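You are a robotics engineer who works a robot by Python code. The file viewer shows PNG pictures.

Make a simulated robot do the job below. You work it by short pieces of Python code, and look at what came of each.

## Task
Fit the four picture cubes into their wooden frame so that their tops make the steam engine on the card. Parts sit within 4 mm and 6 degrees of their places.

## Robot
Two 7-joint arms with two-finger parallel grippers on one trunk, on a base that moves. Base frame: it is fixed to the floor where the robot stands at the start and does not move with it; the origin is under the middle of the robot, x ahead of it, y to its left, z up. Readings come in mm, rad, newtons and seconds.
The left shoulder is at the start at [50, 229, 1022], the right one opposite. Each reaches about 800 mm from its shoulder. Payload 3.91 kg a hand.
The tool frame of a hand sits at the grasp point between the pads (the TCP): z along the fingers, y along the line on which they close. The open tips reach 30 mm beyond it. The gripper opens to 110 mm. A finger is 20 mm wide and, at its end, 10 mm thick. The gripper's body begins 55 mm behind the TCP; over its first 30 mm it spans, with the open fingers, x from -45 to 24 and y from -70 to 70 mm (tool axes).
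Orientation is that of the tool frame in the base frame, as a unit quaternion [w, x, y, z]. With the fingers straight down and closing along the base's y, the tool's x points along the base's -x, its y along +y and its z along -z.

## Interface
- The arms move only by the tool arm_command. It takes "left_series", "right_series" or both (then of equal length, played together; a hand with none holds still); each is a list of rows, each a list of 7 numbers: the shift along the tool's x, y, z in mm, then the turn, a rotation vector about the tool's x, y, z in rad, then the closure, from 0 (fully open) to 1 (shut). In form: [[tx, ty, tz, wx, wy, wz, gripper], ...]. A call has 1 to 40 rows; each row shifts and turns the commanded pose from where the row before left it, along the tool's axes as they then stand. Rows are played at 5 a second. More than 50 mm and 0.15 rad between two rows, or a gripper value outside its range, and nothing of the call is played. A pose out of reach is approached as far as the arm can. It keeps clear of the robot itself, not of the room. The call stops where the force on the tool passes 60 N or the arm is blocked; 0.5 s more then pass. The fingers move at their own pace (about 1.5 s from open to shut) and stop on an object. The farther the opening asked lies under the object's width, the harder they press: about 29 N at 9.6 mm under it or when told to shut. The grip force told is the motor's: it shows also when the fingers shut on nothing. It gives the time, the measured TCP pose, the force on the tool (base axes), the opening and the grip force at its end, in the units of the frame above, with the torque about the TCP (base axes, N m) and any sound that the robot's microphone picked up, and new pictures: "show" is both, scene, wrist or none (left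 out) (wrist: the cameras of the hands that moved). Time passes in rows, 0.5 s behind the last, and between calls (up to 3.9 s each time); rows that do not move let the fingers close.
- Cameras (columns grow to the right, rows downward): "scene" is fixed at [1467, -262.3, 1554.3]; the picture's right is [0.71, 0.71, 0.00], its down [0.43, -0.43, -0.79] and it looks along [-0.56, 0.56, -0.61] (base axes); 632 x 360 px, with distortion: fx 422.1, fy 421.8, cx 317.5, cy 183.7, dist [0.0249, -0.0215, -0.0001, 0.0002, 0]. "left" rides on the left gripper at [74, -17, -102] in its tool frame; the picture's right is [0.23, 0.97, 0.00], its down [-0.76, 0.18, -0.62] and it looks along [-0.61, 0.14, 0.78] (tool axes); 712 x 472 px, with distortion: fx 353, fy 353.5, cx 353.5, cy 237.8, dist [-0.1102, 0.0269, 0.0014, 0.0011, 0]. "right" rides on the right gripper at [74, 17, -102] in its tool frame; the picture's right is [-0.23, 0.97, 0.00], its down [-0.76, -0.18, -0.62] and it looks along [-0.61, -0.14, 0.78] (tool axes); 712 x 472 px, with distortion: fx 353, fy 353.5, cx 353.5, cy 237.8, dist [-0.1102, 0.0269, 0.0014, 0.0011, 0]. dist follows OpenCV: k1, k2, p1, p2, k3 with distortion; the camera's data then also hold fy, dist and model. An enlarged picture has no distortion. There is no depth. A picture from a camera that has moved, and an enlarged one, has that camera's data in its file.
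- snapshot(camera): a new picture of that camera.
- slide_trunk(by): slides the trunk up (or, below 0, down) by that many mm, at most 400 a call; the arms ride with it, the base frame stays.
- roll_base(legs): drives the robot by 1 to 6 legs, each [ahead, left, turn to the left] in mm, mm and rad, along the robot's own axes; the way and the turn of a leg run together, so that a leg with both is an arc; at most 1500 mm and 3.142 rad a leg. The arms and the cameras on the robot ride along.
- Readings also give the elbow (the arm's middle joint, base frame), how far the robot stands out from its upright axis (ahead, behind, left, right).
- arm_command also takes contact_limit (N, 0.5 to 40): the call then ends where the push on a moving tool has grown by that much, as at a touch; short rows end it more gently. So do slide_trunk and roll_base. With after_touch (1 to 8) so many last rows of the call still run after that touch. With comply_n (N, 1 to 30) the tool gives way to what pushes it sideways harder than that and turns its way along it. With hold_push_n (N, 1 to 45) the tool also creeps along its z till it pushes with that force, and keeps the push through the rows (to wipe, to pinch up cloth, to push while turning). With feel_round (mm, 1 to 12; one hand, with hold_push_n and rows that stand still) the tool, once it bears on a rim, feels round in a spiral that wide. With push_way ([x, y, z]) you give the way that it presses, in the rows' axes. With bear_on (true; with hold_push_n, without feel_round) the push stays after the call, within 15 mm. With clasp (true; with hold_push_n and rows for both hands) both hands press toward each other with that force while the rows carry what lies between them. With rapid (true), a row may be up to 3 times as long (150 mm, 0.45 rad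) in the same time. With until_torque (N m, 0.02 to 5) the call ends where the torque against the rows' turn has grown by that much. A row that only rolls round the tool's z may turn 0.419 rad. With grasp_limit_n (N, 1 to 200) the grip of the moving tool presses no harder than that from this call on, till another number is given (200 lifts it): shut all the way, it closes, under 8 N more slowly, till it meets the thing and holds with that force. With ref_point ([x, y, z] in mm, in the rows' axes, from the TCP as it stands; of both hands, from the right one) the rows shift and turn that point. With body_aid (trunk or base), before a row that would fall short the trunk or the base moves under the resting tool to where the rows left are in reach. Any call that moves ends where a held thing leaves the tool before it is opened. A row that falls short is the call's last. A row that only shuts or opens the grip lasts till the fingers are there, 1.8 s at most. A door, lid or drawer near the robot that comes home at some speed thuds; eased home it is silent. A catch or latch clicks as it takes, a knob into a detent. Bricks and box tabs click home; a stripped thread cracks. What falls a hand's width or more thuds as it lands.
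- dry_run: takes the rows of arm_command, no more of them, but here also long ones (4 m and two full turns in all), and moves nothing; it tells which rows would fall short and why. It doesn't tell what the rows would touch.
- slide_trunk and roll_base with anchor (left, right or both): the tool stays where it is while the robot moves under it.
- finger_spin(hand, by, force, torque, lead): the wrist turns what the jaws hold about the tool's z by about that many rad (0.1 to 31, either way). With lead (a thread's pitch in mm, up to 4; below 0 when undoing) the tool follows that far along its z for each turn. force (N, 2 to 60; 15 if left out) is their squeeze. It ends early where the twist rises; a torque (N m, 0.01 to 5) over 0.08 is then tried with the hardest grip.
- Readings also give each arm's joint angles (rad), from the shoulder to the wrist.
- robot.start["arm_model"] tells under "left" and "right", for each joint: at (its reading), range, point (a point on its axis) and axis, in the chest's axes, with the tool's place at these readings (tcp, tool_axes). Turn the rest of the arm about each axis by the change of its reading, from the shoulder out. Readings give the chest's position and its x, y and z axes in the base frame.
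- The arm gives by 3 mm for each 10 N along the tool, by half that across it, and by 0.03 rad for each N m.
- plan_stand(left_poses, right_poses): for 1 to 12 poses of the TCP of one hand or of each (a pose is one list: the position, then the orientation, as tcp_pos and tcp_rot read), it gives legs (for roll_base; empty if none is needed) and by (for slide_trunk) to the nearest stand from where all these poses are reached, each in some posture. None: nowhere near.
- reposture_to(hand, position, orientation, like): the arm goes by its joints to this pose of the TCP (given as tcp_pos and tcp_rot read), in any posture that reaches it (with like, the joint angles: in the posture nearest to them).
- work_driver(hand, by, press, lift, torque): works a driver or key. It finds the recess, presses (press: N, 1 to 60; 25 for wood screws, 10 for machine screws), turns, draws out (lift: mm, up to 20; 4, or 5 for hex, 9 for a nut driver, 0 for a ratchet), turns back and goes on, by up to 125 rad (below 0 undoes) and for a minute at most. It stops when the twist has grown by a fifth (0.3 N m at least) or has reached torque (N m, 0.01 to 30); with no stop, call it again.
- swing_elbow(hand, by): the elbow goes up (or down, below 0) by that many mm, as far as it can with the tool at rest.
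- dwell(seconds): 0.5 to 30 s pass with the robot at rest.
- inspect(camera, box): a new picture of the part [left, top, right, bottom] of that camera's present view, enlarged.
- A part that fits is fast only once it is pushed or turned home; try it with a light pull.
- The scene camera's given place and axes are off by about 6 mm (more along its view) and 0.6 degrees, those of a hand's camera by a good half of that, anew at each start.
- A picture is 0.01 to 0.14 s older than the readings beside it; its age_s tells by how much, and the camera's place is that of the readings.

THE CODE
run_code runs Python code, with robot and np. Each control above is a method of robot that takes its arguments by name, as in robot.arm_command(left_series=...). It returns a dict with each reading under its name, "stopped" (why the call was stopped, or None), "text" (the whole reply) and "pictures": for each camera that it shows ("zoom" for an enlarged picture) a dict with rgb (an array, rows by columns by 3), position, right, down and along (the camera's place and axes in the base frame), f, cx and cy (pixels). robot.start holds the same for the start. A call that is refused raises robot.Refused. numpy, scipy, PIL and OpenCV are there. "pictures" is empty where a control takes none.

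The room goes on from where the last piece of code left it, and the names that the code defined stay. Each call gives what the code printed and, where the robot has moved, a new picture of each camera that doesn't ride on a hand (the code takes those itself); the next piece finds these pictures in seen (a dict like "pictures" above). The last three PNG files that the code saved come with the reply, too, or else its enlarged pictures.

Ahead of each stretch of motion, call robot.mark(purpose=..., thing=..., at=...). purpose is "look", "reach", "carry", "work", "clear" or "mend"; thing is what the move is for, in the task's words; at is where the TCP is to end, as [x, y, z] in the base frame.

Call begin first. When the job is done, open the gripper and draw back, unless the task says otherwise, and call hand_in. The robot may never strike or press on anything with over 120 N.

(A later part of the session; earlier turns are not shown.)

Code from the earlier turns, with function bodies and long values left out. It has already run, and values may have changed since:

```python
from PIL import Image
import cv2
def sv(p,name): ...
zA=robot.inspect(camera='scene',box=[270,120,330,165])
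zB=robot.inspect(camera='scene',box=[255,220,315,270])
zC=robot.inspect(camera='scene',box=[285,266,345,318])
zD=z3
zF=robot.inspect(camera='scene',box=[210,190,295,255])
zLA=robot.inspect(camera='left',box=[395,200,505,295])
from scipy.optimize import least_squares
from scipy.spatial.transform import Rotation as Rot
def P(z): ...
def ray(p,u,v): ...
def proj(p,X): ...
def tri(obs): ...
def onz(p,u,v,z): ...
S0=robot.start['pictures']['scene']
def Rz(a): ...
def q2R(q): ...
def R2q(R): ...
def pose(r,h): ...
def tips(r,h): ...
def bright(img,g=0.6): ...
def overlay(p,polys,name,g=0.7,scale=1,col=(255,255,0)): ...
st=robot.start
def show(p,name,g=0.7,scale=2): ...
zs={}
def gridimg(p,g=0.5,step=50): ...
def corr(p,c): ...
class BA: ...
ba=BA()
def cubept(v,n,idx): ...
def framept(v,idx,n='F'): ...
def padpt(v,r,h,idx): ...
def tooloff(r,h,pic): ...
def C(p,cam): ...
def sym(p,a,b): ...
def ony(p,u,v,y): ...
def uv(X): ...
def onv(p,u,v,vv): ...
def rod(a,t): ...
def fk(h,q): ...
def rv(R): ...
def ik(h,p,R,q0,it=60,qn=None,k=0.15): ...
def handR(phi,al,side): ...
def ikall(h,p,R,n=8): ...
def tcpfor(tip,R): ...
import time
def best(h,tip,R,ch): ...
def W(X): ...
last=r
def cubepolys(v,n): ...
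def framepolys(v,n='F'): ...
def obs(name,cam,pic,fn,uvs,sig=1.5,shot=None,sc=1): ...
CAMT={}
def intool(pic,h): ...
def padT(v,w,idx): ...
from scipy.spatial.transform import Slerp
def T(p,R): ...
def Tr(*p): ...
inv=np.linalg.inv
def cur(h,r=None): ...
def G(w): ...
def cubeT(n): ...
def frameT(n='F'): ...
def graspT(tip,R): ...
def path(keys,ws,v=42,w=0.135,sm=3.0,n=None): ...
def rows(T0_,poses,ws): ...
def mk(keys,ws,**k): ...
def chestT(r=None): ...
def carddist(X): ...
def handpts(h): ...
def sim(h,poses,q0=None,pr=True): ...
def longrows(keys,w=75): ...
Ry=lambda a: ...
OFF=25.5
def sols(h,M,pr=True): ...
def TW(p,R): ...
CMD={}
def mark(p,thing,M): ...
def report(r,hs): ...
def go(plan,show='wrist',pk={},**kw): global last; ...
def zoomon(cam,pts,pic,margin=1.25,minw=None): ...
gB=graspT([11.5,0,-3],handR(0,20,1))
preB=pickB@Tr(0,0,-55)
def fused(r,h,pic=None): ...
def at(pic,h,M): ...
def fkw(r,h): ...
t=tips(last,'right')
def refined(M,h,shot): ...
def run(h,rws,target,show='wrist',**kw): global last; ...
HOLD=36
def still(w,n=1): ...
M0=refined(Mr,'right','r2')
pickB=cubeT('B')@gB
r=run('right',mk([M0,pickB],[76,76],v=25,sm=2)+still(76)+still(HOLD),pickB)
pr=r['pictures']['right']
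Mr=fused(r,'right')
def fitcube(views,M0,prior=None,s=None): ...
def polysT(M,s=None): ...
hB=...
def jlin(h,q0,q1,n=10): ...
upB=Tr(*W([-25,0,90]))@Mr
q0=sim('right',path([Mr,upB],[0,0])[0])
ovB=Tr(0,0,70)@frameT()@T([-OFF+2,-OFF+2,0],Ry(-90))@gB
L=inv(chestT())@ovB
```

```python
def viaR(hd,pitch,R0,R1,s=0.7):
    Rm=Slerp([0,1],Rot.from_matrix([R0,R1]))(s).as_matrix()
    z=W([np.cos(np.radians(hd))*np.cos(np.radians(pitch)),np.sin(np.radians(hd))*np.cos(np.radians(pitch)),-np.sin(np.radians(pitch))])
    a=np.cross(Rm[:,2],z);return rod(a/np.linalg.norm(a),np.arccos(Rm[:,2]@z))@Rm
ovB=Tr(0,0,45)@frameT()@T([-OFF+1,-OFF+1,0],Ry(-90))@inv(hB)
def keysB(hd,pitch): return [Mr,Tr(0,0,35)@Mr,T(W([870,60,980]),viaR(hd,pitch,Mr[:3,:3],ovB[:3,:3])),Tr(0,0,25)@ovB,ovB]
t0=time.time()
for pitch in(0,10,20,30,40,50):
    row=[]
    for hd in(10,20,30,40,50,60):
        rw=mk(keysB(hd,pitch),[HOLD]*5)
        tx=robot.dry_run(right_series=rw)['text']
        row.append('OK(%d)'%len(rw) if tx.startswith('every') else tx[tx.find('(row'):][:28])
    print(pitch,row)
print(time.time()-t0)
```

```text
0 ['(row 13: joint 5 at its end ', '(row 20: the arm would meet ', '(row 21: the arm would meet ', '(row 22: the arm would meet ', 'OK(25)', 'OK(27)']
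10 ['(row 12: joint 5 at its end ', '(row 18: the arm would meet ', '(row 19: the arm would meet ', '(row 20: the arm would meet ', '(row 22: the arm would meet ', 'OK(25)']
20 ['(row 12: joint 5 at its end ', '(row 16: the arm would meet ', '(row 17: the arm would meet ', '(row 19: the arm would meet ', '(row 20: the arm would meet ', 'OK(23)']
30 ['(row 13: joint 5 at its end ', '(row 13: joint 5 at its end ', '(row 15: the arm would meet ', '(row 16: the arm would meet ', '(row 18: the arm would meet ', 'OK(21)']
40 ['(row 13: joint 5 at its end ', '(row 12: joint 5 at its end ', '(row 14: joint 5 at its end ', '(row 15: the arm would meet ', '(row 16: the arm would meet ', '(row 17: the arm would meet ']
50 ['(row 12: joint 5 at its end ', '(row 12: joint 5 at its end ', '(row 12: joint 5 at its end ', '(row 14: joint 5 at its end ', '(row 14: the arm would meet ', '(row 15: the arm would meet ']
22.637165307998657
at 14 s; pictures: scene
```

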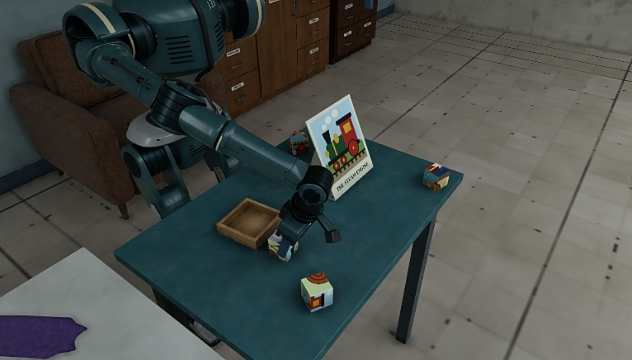

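```python
print(robot.dry_run(right_series=mk(keysB(40,20),[HOLD]*5))['text'])
for pitch,hd in[(10,55),(15,60),(10,65),(20,65),(30,65),(10,72),(20,72),(30,72),(20,80)]:
    k=keysB(hd,pitch);rw=mk(k,[HOLD]*5)+longrows([ovB,Tr(0,0,-45)@ovB],HOLD)
    print(pitch,hd,len(rw),robot.dry_run(right_series=rw+[[0,0,0,0,0,-1.5,G(HOLD)]]*2)['text'][:150],'|',robot.dry_run(right_series=rw+[[0,0,0,0,0,1.5,G(HOLD)]]*2)['text'][:150])
    sim('right',path(k,[HOLD]*5)[0])
```

```text
right hand would fall short: row 19, 20 (row 19: the arm would meet the robot's body; short by 15.0 mm and 0.07 rad; another posture of the arm reaches the last pose; with body_aid the robot looks for a place from which the rows are in reach)
10 55 25 right hand would fall short: row 27 (row 27: joint 3, 7 at its end (1 is at the shoulder); short by 1.0 mm and 0.838 rad; another posture of the arm r | every row is in reach
right 24 q [ 0.28  1.02 -1.32  2.35 -0.76 -1.2  -1.53] margin 0.11 err 0.0 card 161 low 75 elbow [ 519.62 -260.23 1051.63]
15 60 25 right hand would fall short: row 27 (row 27: joint 3, 7 at its end (1 is at the shoulder); short by 1.0 mm and 0.838 rad; another posture of the arm r | every row is in reach
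right 24 q [ 0.4   1.03 -1.46  2.35 -0.75 -1.24 -1.47] margin 0.10 err 0.0 card 161 low 75 elbow [ 536.69 -262.03 1060.87]
10 65 26 right hand would fall short: row 28 (row 28: joint 3, 7 at its end (1 is at the shoulder); short by 1.0 mm and 0.838 rad; another posture of the arm r | every row is in reach
right 25 q [ 0.27  1.02 -1.31  2.35 -0.76 -1.2  -1.53] margin 0.10 err 0.0 card 161 low 75 elbow [ 518.83 -260.11 1051.2 ]
20 65 25 right hand would fall short: row 27 (row 27: joint 3, 7 at its end (1 is at the shoulder); short by 1.0 mm and 0.838 rad; another posture of the arm r | every row is in reach
right 24 q [-0.65 -0.28  0.01  2.35 -2.78  0.55 -0.61] margin 0.00 err 7.1 card 161 low 75 elbow [301.45  79.31 972.13]
30 65 23 right hand would fall short: row 25 (row 25: joint 3, 7 at its end (1 is at the shoulder); short by 1.0 mm and 0.838 rad; another posture of the arm r | every row is in reach
right 22 q [-0.65 -0.28  0.01  2.35 -2.78  0.55 -0.62] margin 0.00 err 30.0 card 161 low 75 elbow [301.53  79.77 972.23]
10 72 27 right hand would fall short: row 29 (row 29: joint 3, 7 at its end (1 is at the shoulder); short by 1.0 mm and 0.838 rad; another posture of the arm r | every row is in reach
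right 26 q [ 0.32  1.03 -1.37  2.35 -0.76 -1.21 -1.51] margin 0.10 err 0.0 card 161 low 75 elbow [ 525.56 -261.01 1054.83]
20 72 25 right hand would fall short: row 27 (row 27: joint 3, 7 at its end (1 is at the shoulder); short by 1.0 mm and 0.838 rad; another posture of the arm r | every row is in reach
right 24 q [-0.65 -0.28  0.01  2.35 -2.78  0.55 -0.61] margin 0.00 err 9.2 card 161 low 75 elbow [301.39  79.02 972.07]
30 72 24 right hand would fall short: row 21, 22, 23, 24, 25, 26 (row 21: the arm would meet the robot's body; short by 13.0 mm and 0.087 rad; another posture  | right hand would fall short: row 21, 22, 23, 24, 25, 26 (row 21: the arm would meet the robot's body; short by 13.0 mm and 0.087 rad; another posture 
right 23 q [-0.65 -0.28  0.01  2.35 -2.78  0.55 -0.62] margin 0.00 err 30.5 card 161 low 75 elbow [301.57  80.01 972.29]
20 80 26 right hand would fall short: row 28 (row 28: joint 3, 7 at its end (1 is at the shoulder); short by 1.0 mm and 0.838 rad; another posture of the arm r | every row is in reach
right 25 q [-0.65 -0.28  0.01  2.35 -2.78  0.55 -0.61] margin 0.00 err 12.4 card 161 low 75 elbow [301.43  79.22 972.11]
at 14 s; pictures: scene
```

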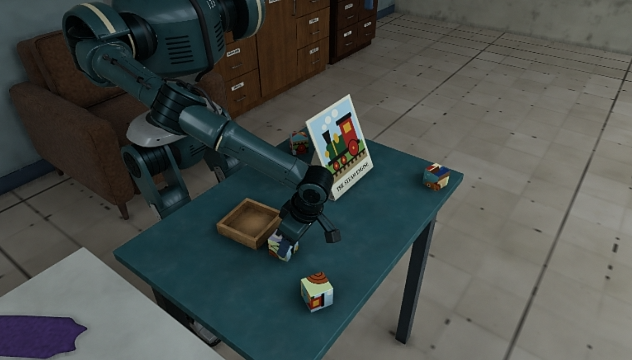

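```python
ovB=Tr(0,0,38)@frameT()@T([-OFF+1,-OFF+1,0],Ry(-90))@inv(hB)
k=keysB(62,12);rw=mk(k,[HOLD]*5,v=[30,42,42,20]);tx=robot.dry_run(right_series=rw)['text'];print(tx)
if tx.startswith('every'):
    mark('carry','picture cube with the chimney',Tr(0,0,-38)@ovB)
    r=run('right',rw,ovB)
    pr=r['pictures']['right'];Mr=fused(r,'right');print(Mr[:3,3]-ovB[:3,3])
    pol=framepolys(ba.v)+polysT(Mr@hB)
    zs['r4']=zoomon('right',np.vstack(pol),pr,1.1)
    overlay(C(at(zs['r4'],'right',Mr),'right'),pol,'o1.png',scale=2)
    zs['s4']=zoomon('scene',np.vstack(pol),S0,1.1)
    overlay(C(zs['s4'],'scene'),pol,'o2.png',scale=2)
```

```text
every row is in reach
t 19.8 stopped None {"right joints allow a turn about the tool's z of": [6.283, -2.094]}
right [761.7 145.  915.1] err [ 0.55 -1.32  2.17] [-0.04  0.05  0.09] F [0.3, 0.2, -0.5] w 49.5 29.0 q [0.323, 1.03, -1.379, 2.339, -0.77, -1.204, -1.491] elbow [ 524.81 -262.14 1054.  ]
chest [381.0, 277.0, 1221.8]
[ 0.58 -1.44  1.85]
at 20 s; pictures: scene, o1.png, o2.png
```

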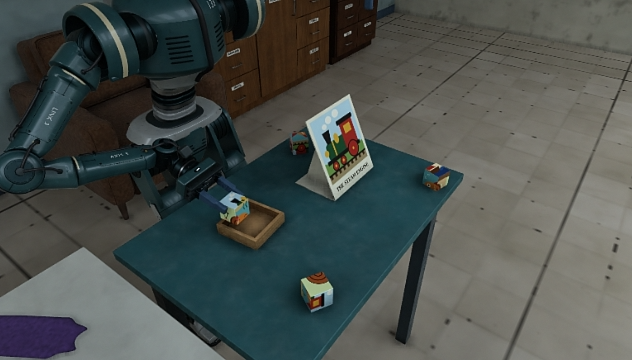

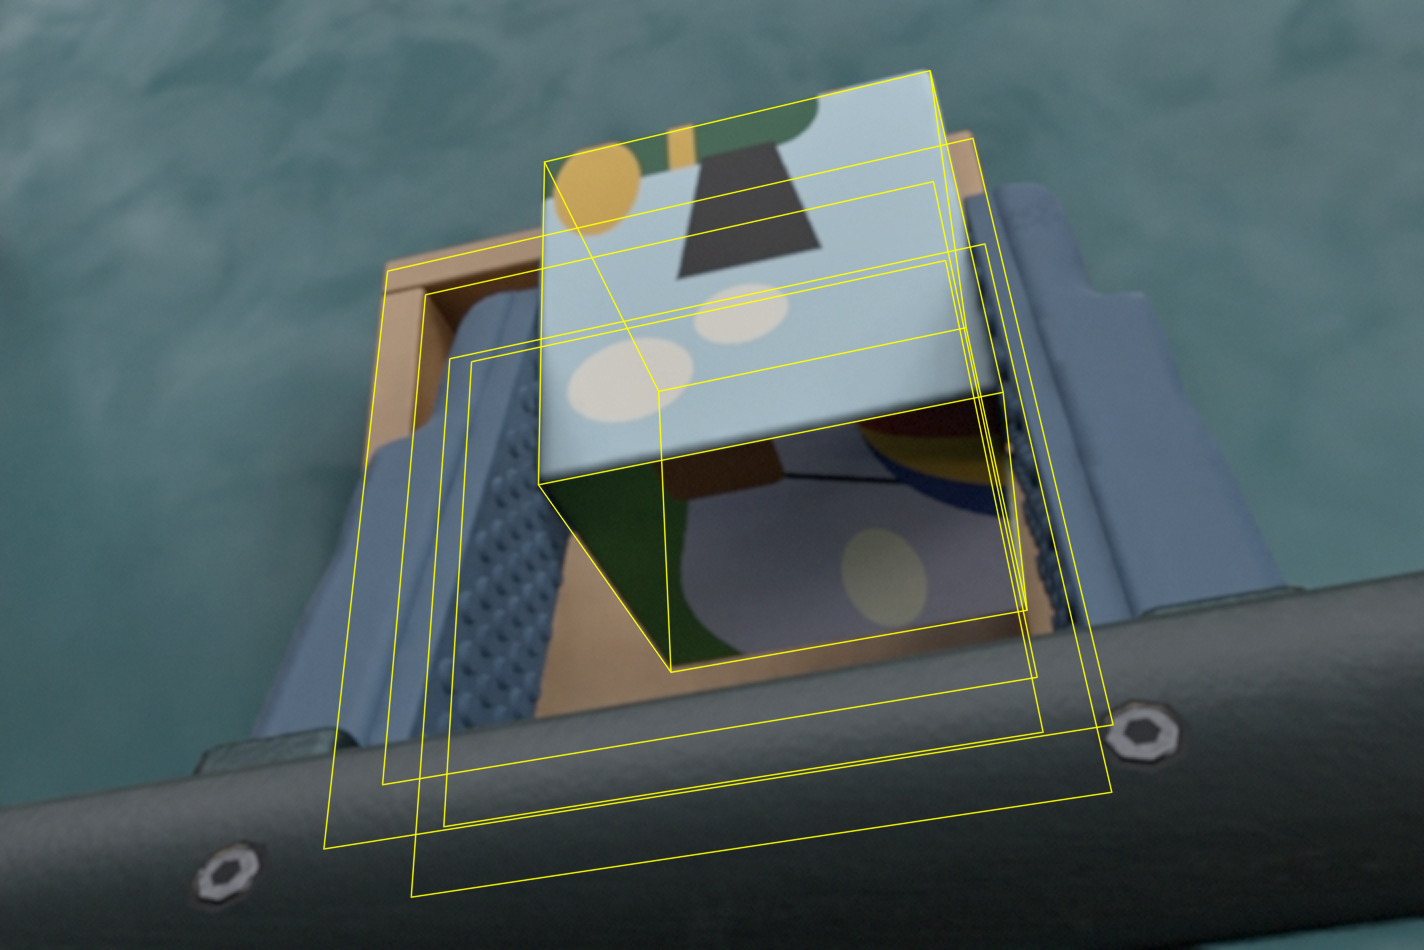

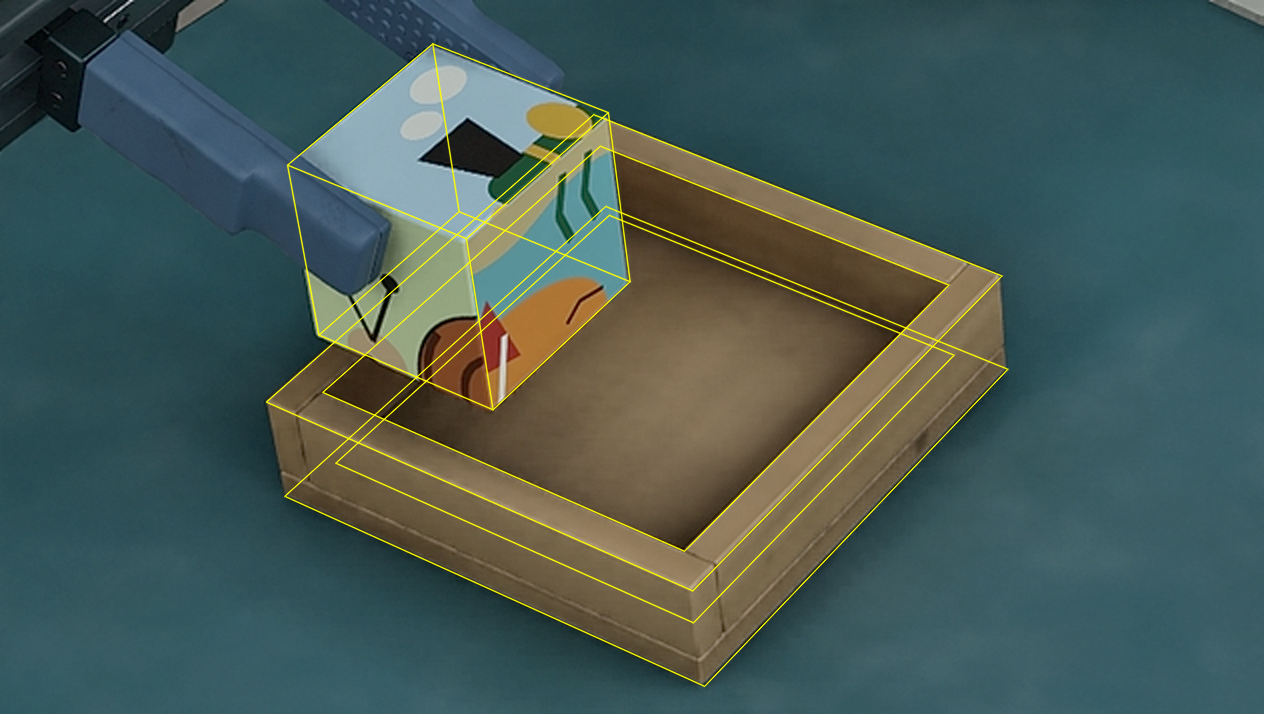

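```python
from scipy.ndimage import map_coordinates,gaussian_filter,gaussian_filter1d
E3=np.eye(3)
def cube_edges(s):
    out=[]
    for a in range(3):
        b,c=(a+1)%3,(a+2)%3
        for sb in(-1,1):
            for sc in(-1,1):
                m=(sb*E3[b]+sc*E3[c])*s/2;out.append([m-E3[a]*s/2,m+E3[a]*s/2,sb*E3[b],sc*E3[c]])
    return np.array(out)
def frame_edges(Fd):
    o,hh,inn,fl=Fd;out=[];Z=E3[2]
    for n in(E3[0],E3[1],-E3[0],-E3[1]):
        t=np.cross(Z,n)
        for w,z,n1,n2 in((o,hh,n,Z),(inn,hh,-n,Z),(o,0,n,-Z)):
            m=n*w/2+Z*z;out.append([m-t*w/2,m+t*w/2,n1,n2])
    return np.array(out)
def edgepts(M,Ed,ei,tt,cam,rad):
    e=Ed[ei];R=M[:3,:3]
    X=(e[:,0]*(1-tt[:,None])+e[:,1]*tt[:,None])@R.T+M[:3,3];n1=e[:,2]@R.T;n2=e[:,3]@R.T;d=np.cross(n1,n2)
    vw=cam-X;vw/=np.linalg.norm(vw,axis=1)[:,None];a=(vw*n1).sum(1);b=(vw*n2).sum(1)
    m=np.cross(d,vw);m/=np.linalg.norm(m,axis=1)[:,None];m*=np.sign((m*(n1+n2)).sum(1))[:,None]
    m=np.where(((a>0)&(b>0))[:,None],(n1+n2)/2**.5,m)
    return X-rad*(n1+n2)+rad*m,d,a,b
def hit(cam,X,M,lo,hi):
    Mi=inv(M);o=Mi[:3,:3]@cam+Mi[:3,3];d=X@Mi[:3,:3].T+Mi[:3,3]-o
    with np.errstate(all='ignore'): t1=(np.array(lo)-o)/d;t2=(np.array(hi)-o)/d
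    a=np.minimum(t1,t2).max(1);b=np.maximum(t1,t2).min(1);return (a<b)&(a<1)&(b>0)
def handboxes(M,w):
    return [(M,[-12,w/2-0.5,-55],[12,w/2+17,32]),(M,[-12,-w/2-17,-55],[12,-w/2+0.5,32]),(M,[-25.5,-75,-125],[25.5,75,-53]),(M,[-47,-22,-110],[0,22,-53])]
def frameboxes(M,Fd):
    o,hh,inn,fl=Fd;return [(M@T([0,0,0],Rz(k*np.pi/2)),[inn/2+.6,-o/2+.6,0.6],[o/2-.6,o/2-.6,hh-.6]) for k in range(4)]
def vT(v,n):
    if n.startswith('F'): return T([*v[n][:2],v['zt'][0]],Rz(np.radians(v[n][2])))
    if n.startswith('p'): return T([*v[n][:2],v['zt'][0]+v['Fd'][3]+v['S'][0]/2],Rz(np.radians(v[n][2])))
    return T([*v[n][:2],v['zt'][0]+v['S'][0]/2],Rz(np.radians(v[n][2])))
def x2T(x): return T(x[:3],cv2.Rodrigues(np.array(x[3:],float))[0])
SH={};HELD={}
def shotT(v,shot):
    h,M=SH[shot];Cm=T(*CAMT[h]);return M@Cm@x2T(v['n_'+shot])@inv(Cm)
def newshot(shot,h,M):
    SH[shot]=(h,M)
    if 'n_'+shot not in ba.v: ba.add('n_'+shot,np.zeros(6),[.6,.6,.6,.001,.001,.001])
def newheld(n,M): HELD[n]=M;ba.add(n,np.zeros(6),[3,3,3,.03,.03,.03])
def heldT(v,n): return HELD[n]@x2T(v[n])
def objT(v,o):
    return shotT(v,o[1])@heldT(v,o[0]) if isinstance(o,tuple) else vT(v,o)
def isF(o): return isinstance(o,str) and o.startswith('F')
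def camof(v,cam,pic,shot):
    return corr(pic,v['c_'+cam]) if shot is None else corr(at(pic,cam,shotT(v,shot)),v['c_'+cam])
VIEWS={}
def edgeobs(name,cam,pic,objs,shot=None,hands=(),rng_=5,draw=None,thr=2.0):
    VIEWS[name]=dict(cam=cam,pic=pic,objs=objs,shot=shot,hands=hands)
    v=ba.v;pic=P(pic);p=camof(v,cam,pic,shot);img=255*(np.asarray(pic['rgb'])/255.)**0.7;H,Wd=img.shape[:2]
    meta={k:x for k,x in pic.items() if k!='rgb'}
    boxes=[b for sh,w in hands for b in handboxes(shotT(v,sh),w)]
    for o in objs: boxes+=frameboxes(objT(v,o),v['Fd']) if isF(o) else [(objT(v,o),-np.ones(3)*(v['S'][0]/2-1.1),np.ones(3)*(v['S'][0]/2-1.1))]
    data=[];dots=[]
    for o in objs:
        Ed=frame_edges(v['Fd']) if isF(o) else cube_edges(v['S'][0]);ts=np.linspace(.08,.92,16 if isF(o) else 10)
        ei=np.repeat(np.arange(len(Ed)),len(ts));tt=np.tile(ts,len(Ed))
        X,d,a,b=edgepts(objT(v,o),Ed,ei,tt,p['position'],v['rad'][int(isF(o))])
        ok=((a>0)|(b>0))&~((np.minimum(a,b)>0)&(np.minimum(a,b)<0.12))
        for bx in boxes: ok&=~hit(p['position'],X,*bx)
        u=proj(p,X);tg=proj(p,X+d)-u;tg/=np.linalg.norm(tg,axis=1)[:,None];nm=tg[:,::-1]*[1,-1]
        ok&=(u[:,0]>8)&(u[:,0]<Wd-9)&(u[:,1]>8)&(u[:,1]<H-9)
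        ss=np.arange(-rng_-2,rng_+2.01,.25);keep=[];q=[]
        for i in np.where(ok)[0]:
            pts=u[i]+ss[:,None,None]*nm[i]+np.arange(-3,4)[None,:,None]*tg[i]
            pf=np.stack([map_coordinates(img[...,c],[pts[...,1],pts[...,0]],order=1).mean(1) for c in range(3)],1)
            g=np.linalg.norm(gaussian_filter1d(pf,3,axis=0,order=1),axis=1)*4
            j=8+np.argmax((g*np.exp(-.5*(ss/rng_)**2))[8:-8])
            while 0<j<len(g)-1 and max(g[j-1],g[j+1])>g[j]: j+=1 if g[j+1]>g[j-1] else -1
            if g[j]>thr and 8<=j<len(g)-8: keep.append(i);q.append(u[i]+ss[j]*nm[i])
        if keep: data.append((o,ei[keep],tt[keep],nm[keep],np.array(q)));dots+=q
    def fn(v):
        p=camof(v,cam,meta,shot);out=[];Ec=cube_edges1*np.array([v['S'][0],v['S'][0],1,1])[None,:,None]
        for o,ei,tt,nm,q in data:
            X=edgepts(objT(v,o),frame_edges(v['Fd']) if isF(o) else Ec,ei,tt,p['position'],v['rad'][int(isF(o))])[0]
            out.append(((proj(p,X)-q)*nm).sum(1)/1.0)
        r=np.concatenate(out);return np.sign(r)*np.sqrt(np.log1p(r*r))*0.8
    ba.res[name]=fn
    if draw:
        im=cv2.resize(img.astype(np.uint8),None,fx=2,fy=2,interpolation=cv2.INTER_CUBIC)
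        for x in dots: cv2.circle(im,tuple(np.round((x+.5)*2-.5).astype(int).tolist()),2,(255,0,255),-1)
        Image.fromarray(im).save(draw)
    return len(dots)
cube_edges1=cube_edges(1.)
ba.add('S',49.6,1);ba.add('rad',[0.8,0.6],[.3,.3])
def shotfrom(pic,h):
    pic=P(pic);B=np.array([pic['right'],pic['down'],pic['along']]).T;R=Rot.from_matrix(B@CAMT[h][1].T).as_matrix();return T(pic['position']-R@CAMT[h][0],R)
newshot('l0','left',fused(st,'left'));newshot('l1','left',shotfrom(zs['lD'],'left'));newshot('r1','right',shotfrom(zs['rF'],'right'))
newshot('r2','right',shotfrom(zs['rB2'],'right'));newshot('r4','right',Mr);newheld('hB',hB)
obs('rF4','right',at(zs['r4'],'right',Mr),lambda v:framept(v,[(1,1,'ot'),(1,-1,'ot'),(1,1,'it')]),[(385,264),(970,130),(423,288)],shot='r4',sc=2)
ba.solve(False)
for n in['sA','sB','sC','sD','sF','lA','lD','rF','rB','rC','rB2','rF4']: ba.res.pop(n)
obs('sFof','scene',zs['s4'],lambda v:framept(v,[(-1,-1,'of'),(1,-1,'of'),(1,1,'of')]),[(281,472),(701,659),(1005,345)],sc=2,sig=1)
for nm_,a in dict(eA=('scene',zA,['A']),eB=('scene',zB,['B','F']),eC=('scene',zC,['C']),eD=('scene',zD,['D']),eF=('scene',zF,['F','B']),elA=('left',zLA,['A'],'l0',[('l0',110)]),elD=('left',zs['lD'],['D'],'l1'),erF=('right',zs['rF'],['F'],'r1'),erBC=('right',zs['rBC'],['B','C'],'r1'),
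  erB2=('right',zs['rB2'],['B'],'r2'),erF2=('right',zs['rF2'],['B','F'],'r2',[('r2',77)]),er4=('right',zs['r4'],[('hB','r4'),'F'],'r4',[('r4',49.5)]),es4=('scene',zs['s4'],[('hB','r4'),'F'],None,[('r4',49.5)])).items():
    print(nm_,edgeobs(nm_,*a),end='; ')
t0=time.time();ba.solve(False)
for n,a in list(VIEWS.items()): edgeobs(n,**a,rng_=2.5,draw={'es4':'o1.png','erF2':'o2.png'}.get(n))
ba.solve();print(time.time()-t0)
def rel(o,F='F'):
    D=inv(vT(ba.v,F)@Tr(0,0,ba.v['Fd'][3]+ba.v['S'][0]/2))@objT(ba.v,o);return D[:3,3],np.degrees(rv(D[:3,:3]@np.round(D[:3,:3]).T))
print(rel(('hB','r4')))
```

```text
eA 90; eB 143; eC 90; eD 89; eF 228; elA 64; elD 70; erF 144; erBC 157; erB2 69; erF2 89; er4 45; es4 202; code10:23: RuntimeWarning: invalid value encountered in sqrt
  s.v=s.unpack(r.x); s.sd=s.unpack(np.sqrt(np.diag(np.linalg.pinv(r.jac.T@r.jac))))
c_scene [ 4.1638  5.3692 -0.943   0.0066  0.009   0.0083] [1.38  1.056 1.327 0.001 0.001 0.001]
c_left [ 1.9827 -2.8094  1.022  -0.0053 -0.0032 -0.001 ] [0.346 0.426 0.632 0.002 0.002 0.001]
c_right [ 0.9631  2.8256 -4.7567  0.0021  0.0004  0.0013] [0.286 0.365 0.538 0.001 0.001 0.001]
zt [821.18] [0.555]
s [1.49e+14] [0.]
pad [ 0.91  9.8  29.66] [0.184 0.111 0.433]
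A [627.89 514.64 -30.27] [0.458 0.501 0.185]
B [924.98 181.27  15.  ] [0.459 0.421 0.125]
C [1077.37  137.7   -20.4 ] [0.582 0.55  0.165]
D [1035.87  659.77   -7.07] [0.654 0.801 0.192]
F [804.17 181.96  14.14] [0.411 0.355 0.075]
Fd [119.74  29.35 101.47   7.89] [0.18  0.126 0.171 0.335]
T0 [634.31 -98.82] [1.214 0.865]
K0 [748.36 383.73 824.1 ] [1.222 0.78  1.253]
n_l0 [-0.25 -0.11  0.4  -0.   -0.   -0.  ] [0.491 0.49  0.527 0.001 0.001 0.001]
n_l1 [ 0.31 -0.1  -0.25  0.    0.    0.  ] [0.565 0.543 0.577 0.001 0.001 0.001]
n_r1 [-0.8  -0.59  0.73  0.   -0.   -0.  ] [0.594 0.549 0.52  0.001 0.001 0.001]
n_r2 [-0.44  0.75 -0.47  0.   -0.    0.  ] [0.44  0.481 0.516 0.001 0.001 0.001]
S [49.79] [0.104]
rad [0.89 0.72] [0.172 0.183]
n_r4 [ 0.04  0.42 -0.01 -0.    0.    0.  ] [0.391 0.541 0.469 0.001 0.001 0.001]
hB [ 0.02  0.16 -0.14  0.    0.01 -0.  ] [0.369 0.183 0.478 0.004 0.004 0.005]
{'lF': 0.65, 'sHl': 0.68, 'sHr': 1.78, 'l0': 0.08, 'l1': 0.11, 'r0': 0.27, 'r1': 0.29, 'sT0': 0.71, 'rT0': 0.24, 'sK0': 0.26, 'lK0': 0.12, 'r2f': 0.12, 'rF2': 0.5, 'sFof': 1.01, 'eA': 0.45, 'eB': 0.46, 'eC': 0.46, 'eD': 0.35, 'eF': 0.31, 'elA': 0.43, 'elD': 0.43, 'erF': 0.22, 'erBC': 0.45, 'erB2': 0.52, 'erF2': 0.42, 'er4': 0.43, 'es4': 0.24}
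24.103886604309082
(array([-25.01, -25.65,  37.98]), array([0.15, 0.58, 0.47]))
at 20 s; pictures: o2.png, o1.png
```

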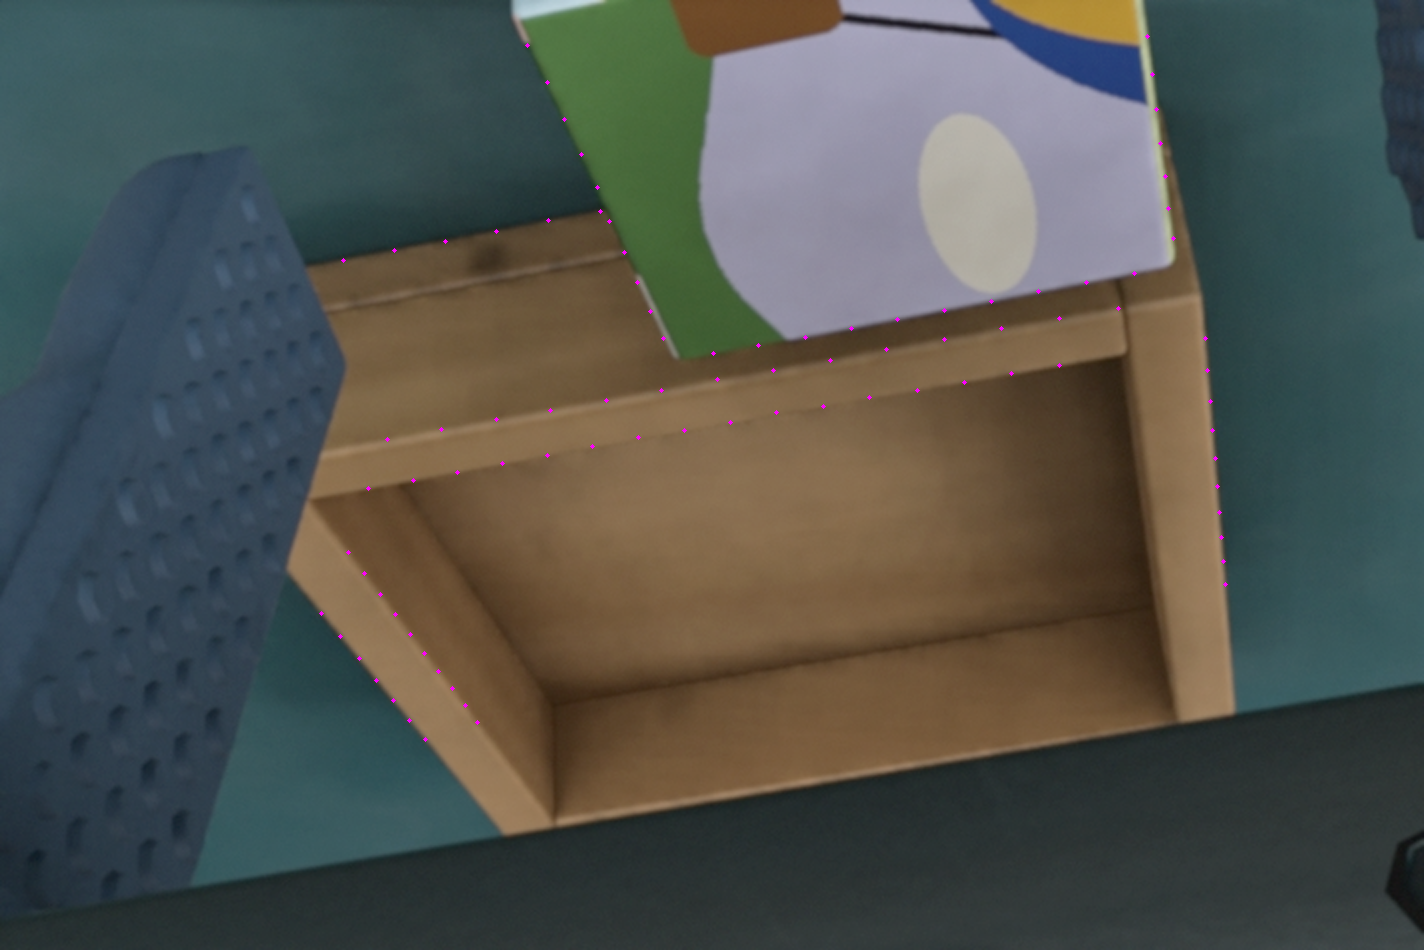

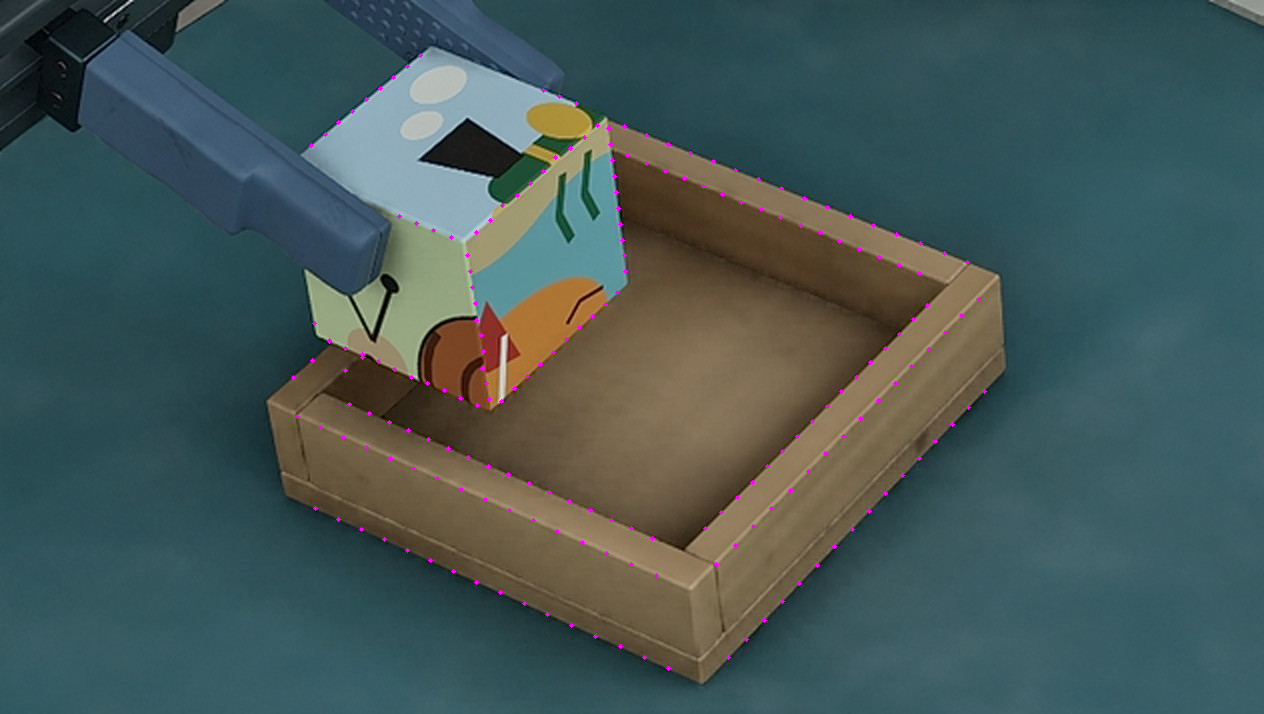

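```python
ba.add('s',49.8,0.01)
def toward(F,x,y,z,R,hX): return frameT(F)@T([x,y,z],R)@inv(hX)
hB=heldT(ba.v,'hB');M0=shotT(ba.v,'r4')
k=[M0]+[toward('F',*p,Ry(-90),hB) for p in[(-23,-23,27),(-23,-23,14),(-26.5,-26.5,3),(-26.5,-26.5,-0.5)]]
r=run('right',mk(k,[HOLD]*5,v=[5,5,4,2],sm=1)+still(HOLD,2),k[-1],contact_limit=8)
pr=r['pictures']['right'];Mr=fused(r,'right');print(Mr[:3,3]-k[-1][:3,3])
newshot('r5','right',Mr);print(rel(('hB','r5')))
pol=framepolys(ba.v)[:2]+polysT(Mr@hB)[:]
zs['r5']=zoomon('right',np.vstack(pol),pr,1.1)
overlay(C(at(zs['r5'],'right',Mr),'right'),pol,'o1.png',scale=2)
zs['s5']=zoomon('scene',np.vstack(pol),S0,1.1)
overlay(C(zs['s5'],'scene'),pol,'o2.png',scale=2)
```

```text
t 22.6 stopped None {'left_mean force': [-0.05, 0.03, -0.03], 'right_mean force': [-0.46, -0.38, 3.44], "right joints allow a turn about the tool's z of": [6.283, -1.745]}
right [759.9 144.3 875.9] err [0.09 0.48 0.1 ] [ 0.09 -0.07  0.02] F [-0.5, -0.4, 3.0] w 49.5 28.8 q [0.276, 0.976, -1.398, 2.204, -0.878, -1.173, -1.398] elbow [ 522.76 -249.85 1042.1 ]
chest [380.7, 277.0, 1221.8]
[ 0.29 -0.14  0.14]
(array([-26.2 , -26.68,  -0.3 ]), array([ 0.04, -0.13,  0.02]))
at 23 s; pictures: scene, o1.png, o2.png
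```

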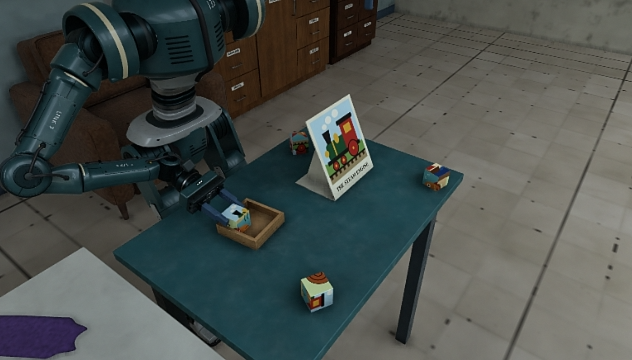

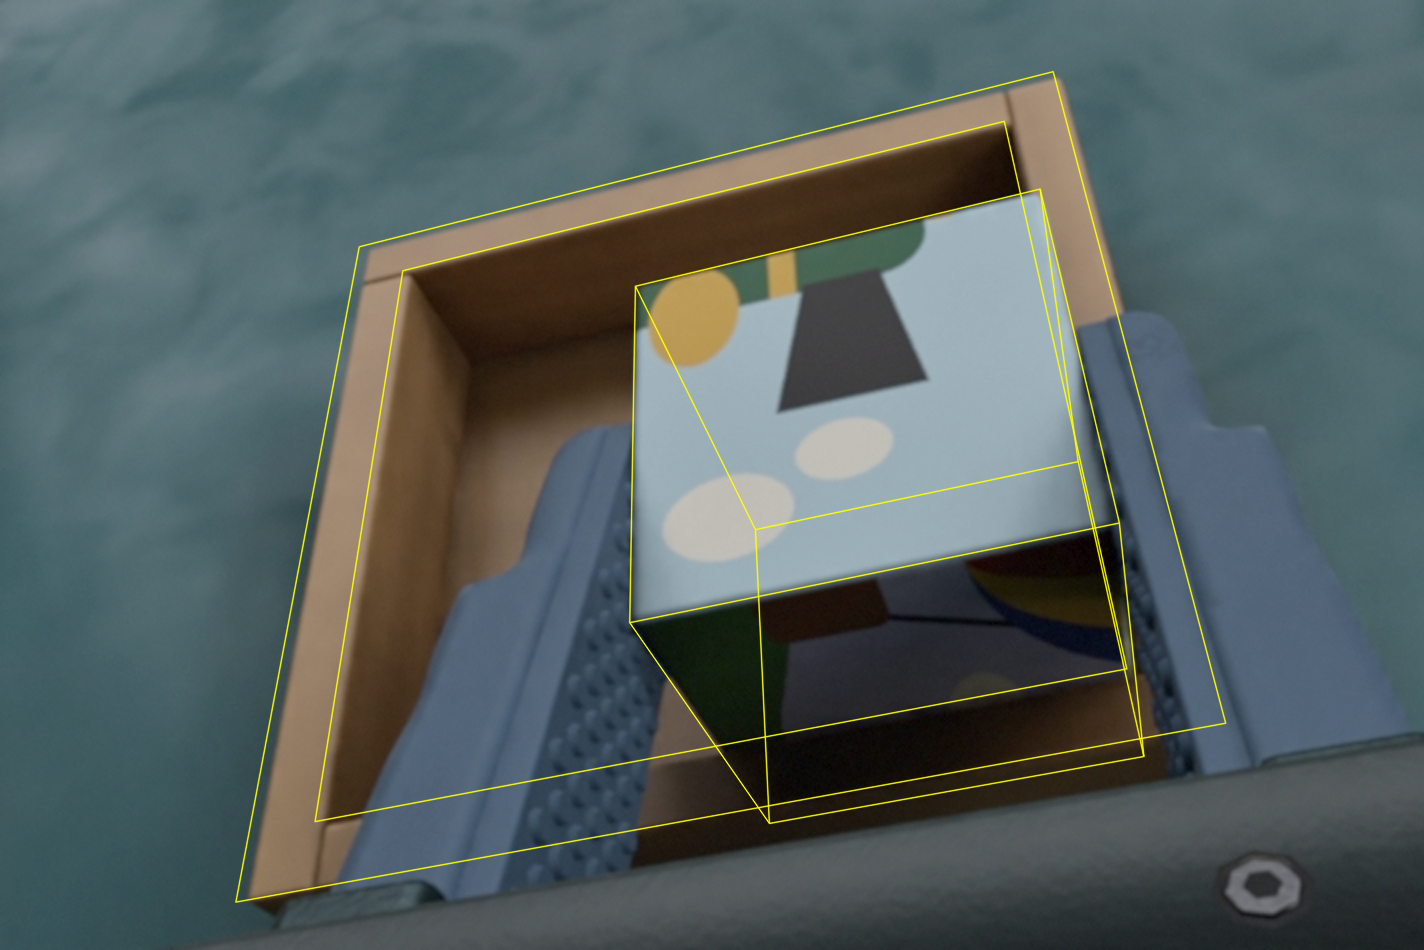

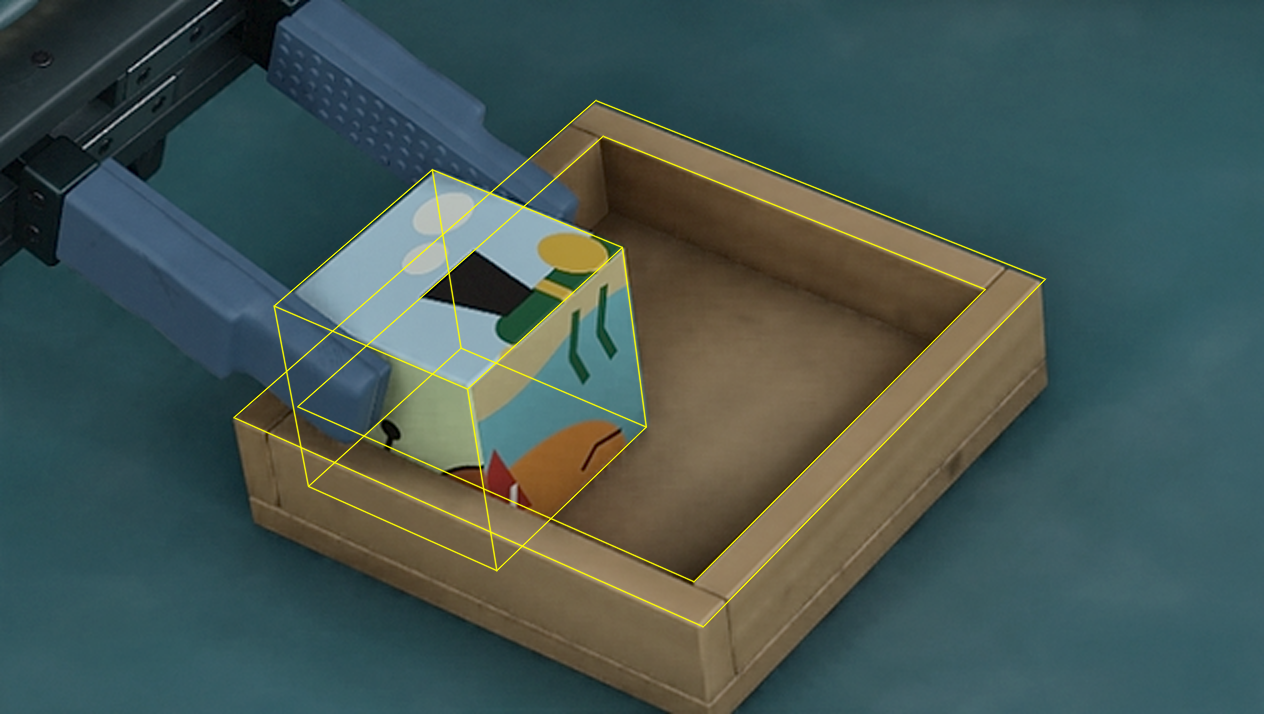

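```python
def subsolve(free,res,pr=True):
    def un(x):
        v=dict(ba.v);i=0
        for n in free: v[n]=x[i:i+len(ba.v[n])];i+=len(ba.v[n])
        return v
    def f(x):
        v=un(x);return np.concatenate([np.ravel(ba.res[n](v)) for n in res]+[np.ravel((v[n]-ba.pr[n][0])/ba.pr[n][1]) for n in free if n in ba.pr])
    r=least_squares(f,np.concatenate([ba.v[n] for n in free]),x_scale='jac');ba.v=un(r.x)
    if pr: print({n:ba.v[n] for n in free},{n:round(float(np.sqrt(np.mean(ba.res[n](ba.v)**2))),2) for n in res})
def fitviews(views,free,rs=(8,4,2.5)):
    for j,rg in enumerate(rs):
        cnt=[edgeobs(n,*a,rng_=rg,draw='o%d.png'%(i+1) if j==len(rs)-1 else None) for i,(n,a) in enumerate(views.items())]
        subsolve(free,list(views),j==len(rs)-1)
    print(cnt)
ba.add('F2',ba.v['F'].copy());newheld('hB2',hB)
fitviews(dict(er5=('right',zs['r5'],[('hB2','r5'),'F2'],'r5',[('r5',49.5)]),es5=('scene',zs['s5'],[('hB2','r5'),'F2'],None,[('r5',49.5)])),['F2','n_r5','hB2'],(5,3,2.5))
print(rel(('hB2','r5'),'F2'))
for s in(1,-1):
  for al in(-35,-45):
    gD=graspT([3,0,-3],handR(0,al,s));print('pick D',s,al);sols('left',cubeT('D')@gD)
for s in(1,-1):
    print('place D',s);sols('right',frameT('F2')@Tr(OFF,-OFF,0)@graspT([0,0,7],handR(0,0,s)))
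    print('place A',s);sols('right',frameT('F2')@Tr(OFF,OFF,0)@graspT([0,0,7],handR(90,0,s)))
    print('pick A',s);sols('left',cubeT('A')@graspT([0,0,0],handR(0,0,s)))
    print('place C',s);sols('left',frameT('F2')@Tr(-OFF,OFF,0)@graspT([0,0,15],handR(90,0,s)));sols('left',frameT('F2')@Tr(-OFF,OFF,0)@graspT([0,0,15],handR(0,0,s)))
```

```text
{'F2': array([804.2 , 181.24,  14.01]), 'n_r5': array([-0.43, -0.36, -0.23, -0.  , -0.  ,  0.  ]), 'hB2': array([-0.15,  0.13, -0.33, -0.  , -0.  , -0.  ])} {'er5': 0.31, 'es5': 0.21}
[105, 169]
(array([-25.45, -25.51,   0.02]), array([ 0.29, -0.25,  0.1 ]))
pick D 1 -35
    [ 1.19  0.56 -1.51  0.82 -1.72  0.64  0.01] 0.78 elbow [ 717.9   600.47 1121.28]
    [ 0.95 -0.14  0.84  0.82 -0.28 -1.08  2.3 ] 0.26 elbow [ 722.74  424.07 1051.76]
    [ 1.23 -0.24  1.6   0.82  2.33  0.93 -1.15] 0.16 elbow [ 751.96  397.96 1117.8 ]
pick D 1 -45
    [ 1.03  0.63 -1.31  0.95 -1.96  0.49  0.1 ] 0.9 elbow [ 691.03  620.63 1092.88]
    [ 0.8  -0.13  0.71  0.95  0.03 -1.01  2.24] 0.27 elbow [ 696.02  425.93 1016.59]
    [ 1.52  0.5  -2.45  0.95  2.43 -0.05  2.86] 0.12 elbow [ 740.48  590.71 1191.12]
    [ 1.53  0.49 -2.48  0.95 -0.42  0.05 -0.54] 0.08 elbow [ 742.07  588.02 1193.48]
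    [ 1.14  0.65 -1.55  0.95  1.29 -0.4  -2.97] 0.03 elbow [ 700.28  623.41 1115.08]
pick D -1 -35
    [ 0.85  0.34 -0.43  0.82  0.68 -0.98 -0.25] 0.75 elbow [ 696.52  549.5  1040.03]
    [ 1.37 -0.21  1.97  0.82  2.06  0.81  1.88] 0.19 elbow [ 763.56  405.86 1152.54]
pick D -1 -45
    [ 0.72  0.39 -0.4   0.95  0.73 -0.8  -0.26] 0.79 elbow [ 668.31  563.43 1015.8 ]
    [ 1.38 -0.23  2.09  0.95  2.37  0.78  1.51] 0.17 elbow [ 763.04  398.64 1155.53]
    [ 0.71  0.36 -0.34  0.95 -2.45  0.82  2.85] 0.16 elbow [ 667.98  556.22 1011.74]
    [ 1.23  0.64 -1.75  0.95 -1.75  0.33 -2.93] 0.08 elbow [ 708.43  622.12 1132.81]
place D 1
    [ 1.29  0.74 -1.66  1.79 -1.84  1.35  0.98] 0.66 elbow [ 696.93 -201.03 1152.85]
    [ 1.22  0.75 -1.57  1.79  1.26 -1.4  -2.18] 0.61 elbow [ 691.63 -201.59 1138.35]
place A 1
    [ 1.34  0.61 -1.73  1.77 -1.82  1.33 -0.47] 0.68 elbow [ 723.57 -166.04 1157.61]
    [ 0.93  0.57 -1.21  1.77  1.05 -1.66  2.54] 0.35 elbow [ 686.88 -157.41 1065.56]
pick A 1
    [ 0.93  1.03 -1.52  2.33 -2.16  1.44  0.67] 0.18 elbow [ 605.25  708.16 1117.07]
    [ 1.04  1.03 -1.64  2.33  1.   -1.39 -2.44] 0.18 elbow [ 614.65  708.11 1130.97]
place C 1
    [ 1.2  -0.14 -1.59  1.33  1.21 -1.52  0.02] 0.26 elbow [ 748.09  389.49 1112.08]
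    [ 1.24 -0.14 -1.63  1.33  1.25 -1.49 -1.54] 0.26 elbow [ 751.3   389.18 1120.98]
    [ 1.38 -0.16 -1.8   1.33 -1.71  1.34  1.64] 0.24 elbow [ 761.07  383.17 1161.24]
place D -1
    [ 1.35  0.74 -1.73  1.79 -1.81  1.3  -2.15] 0.7 elbow [ 701.08 -199.85 1164.58]
    [ 0.86  0.68 -1.1   1.79  1.05 -1.66  0.85] 0.35 elbow [ 662.49 -187.05 1064.39]
place A -1
    [ 1.14  0.61 -1.48  1.77  1.2  -1.49 -0.52] 0.52 elbow [ 707.3  -167.37 1113.04]
    [ 1.21  0.61 -1.56  1.77 -1.9   1.43  2.64] 0.36 elbow [ 713.13 -167.96 1128.1 ]
pick A -1
    [ 1.13  1.03 -1.74  2.33 -2.13  1.35 -2.42] 0.18 elbow [ 622.63  707.14 1142.52]
    [ 0.61  1.   -1.18  2.33  0.92 -1.58  0.56] 0.18 elbow [ 576.28  702.19 1075.78]
place C -1
    [ 1.39 -0.17 -1.81  1.33 -1.69  1.33  0.07] 0.24 elbow [ 761.52  382.51 1164.26]
    [ 0.59 -0.36 -0.86  1.33  0.26 -1.96  2.67] 0.04 elbow [633.68 329.05 992.26]
    [ 1.2  -0.14 -1.58  1.33  1.2  -1.52  1.59] 0.26 elbow [ 747.51  389.59 1110.54]
    [ 1.4  -0.17 -1.82  1.33 -1.69  1.32 -1.5 ] 0.24 elbow [ 761.64  382.24 1165.21]
at 23 s; pictures: o1.png, o2.png
```

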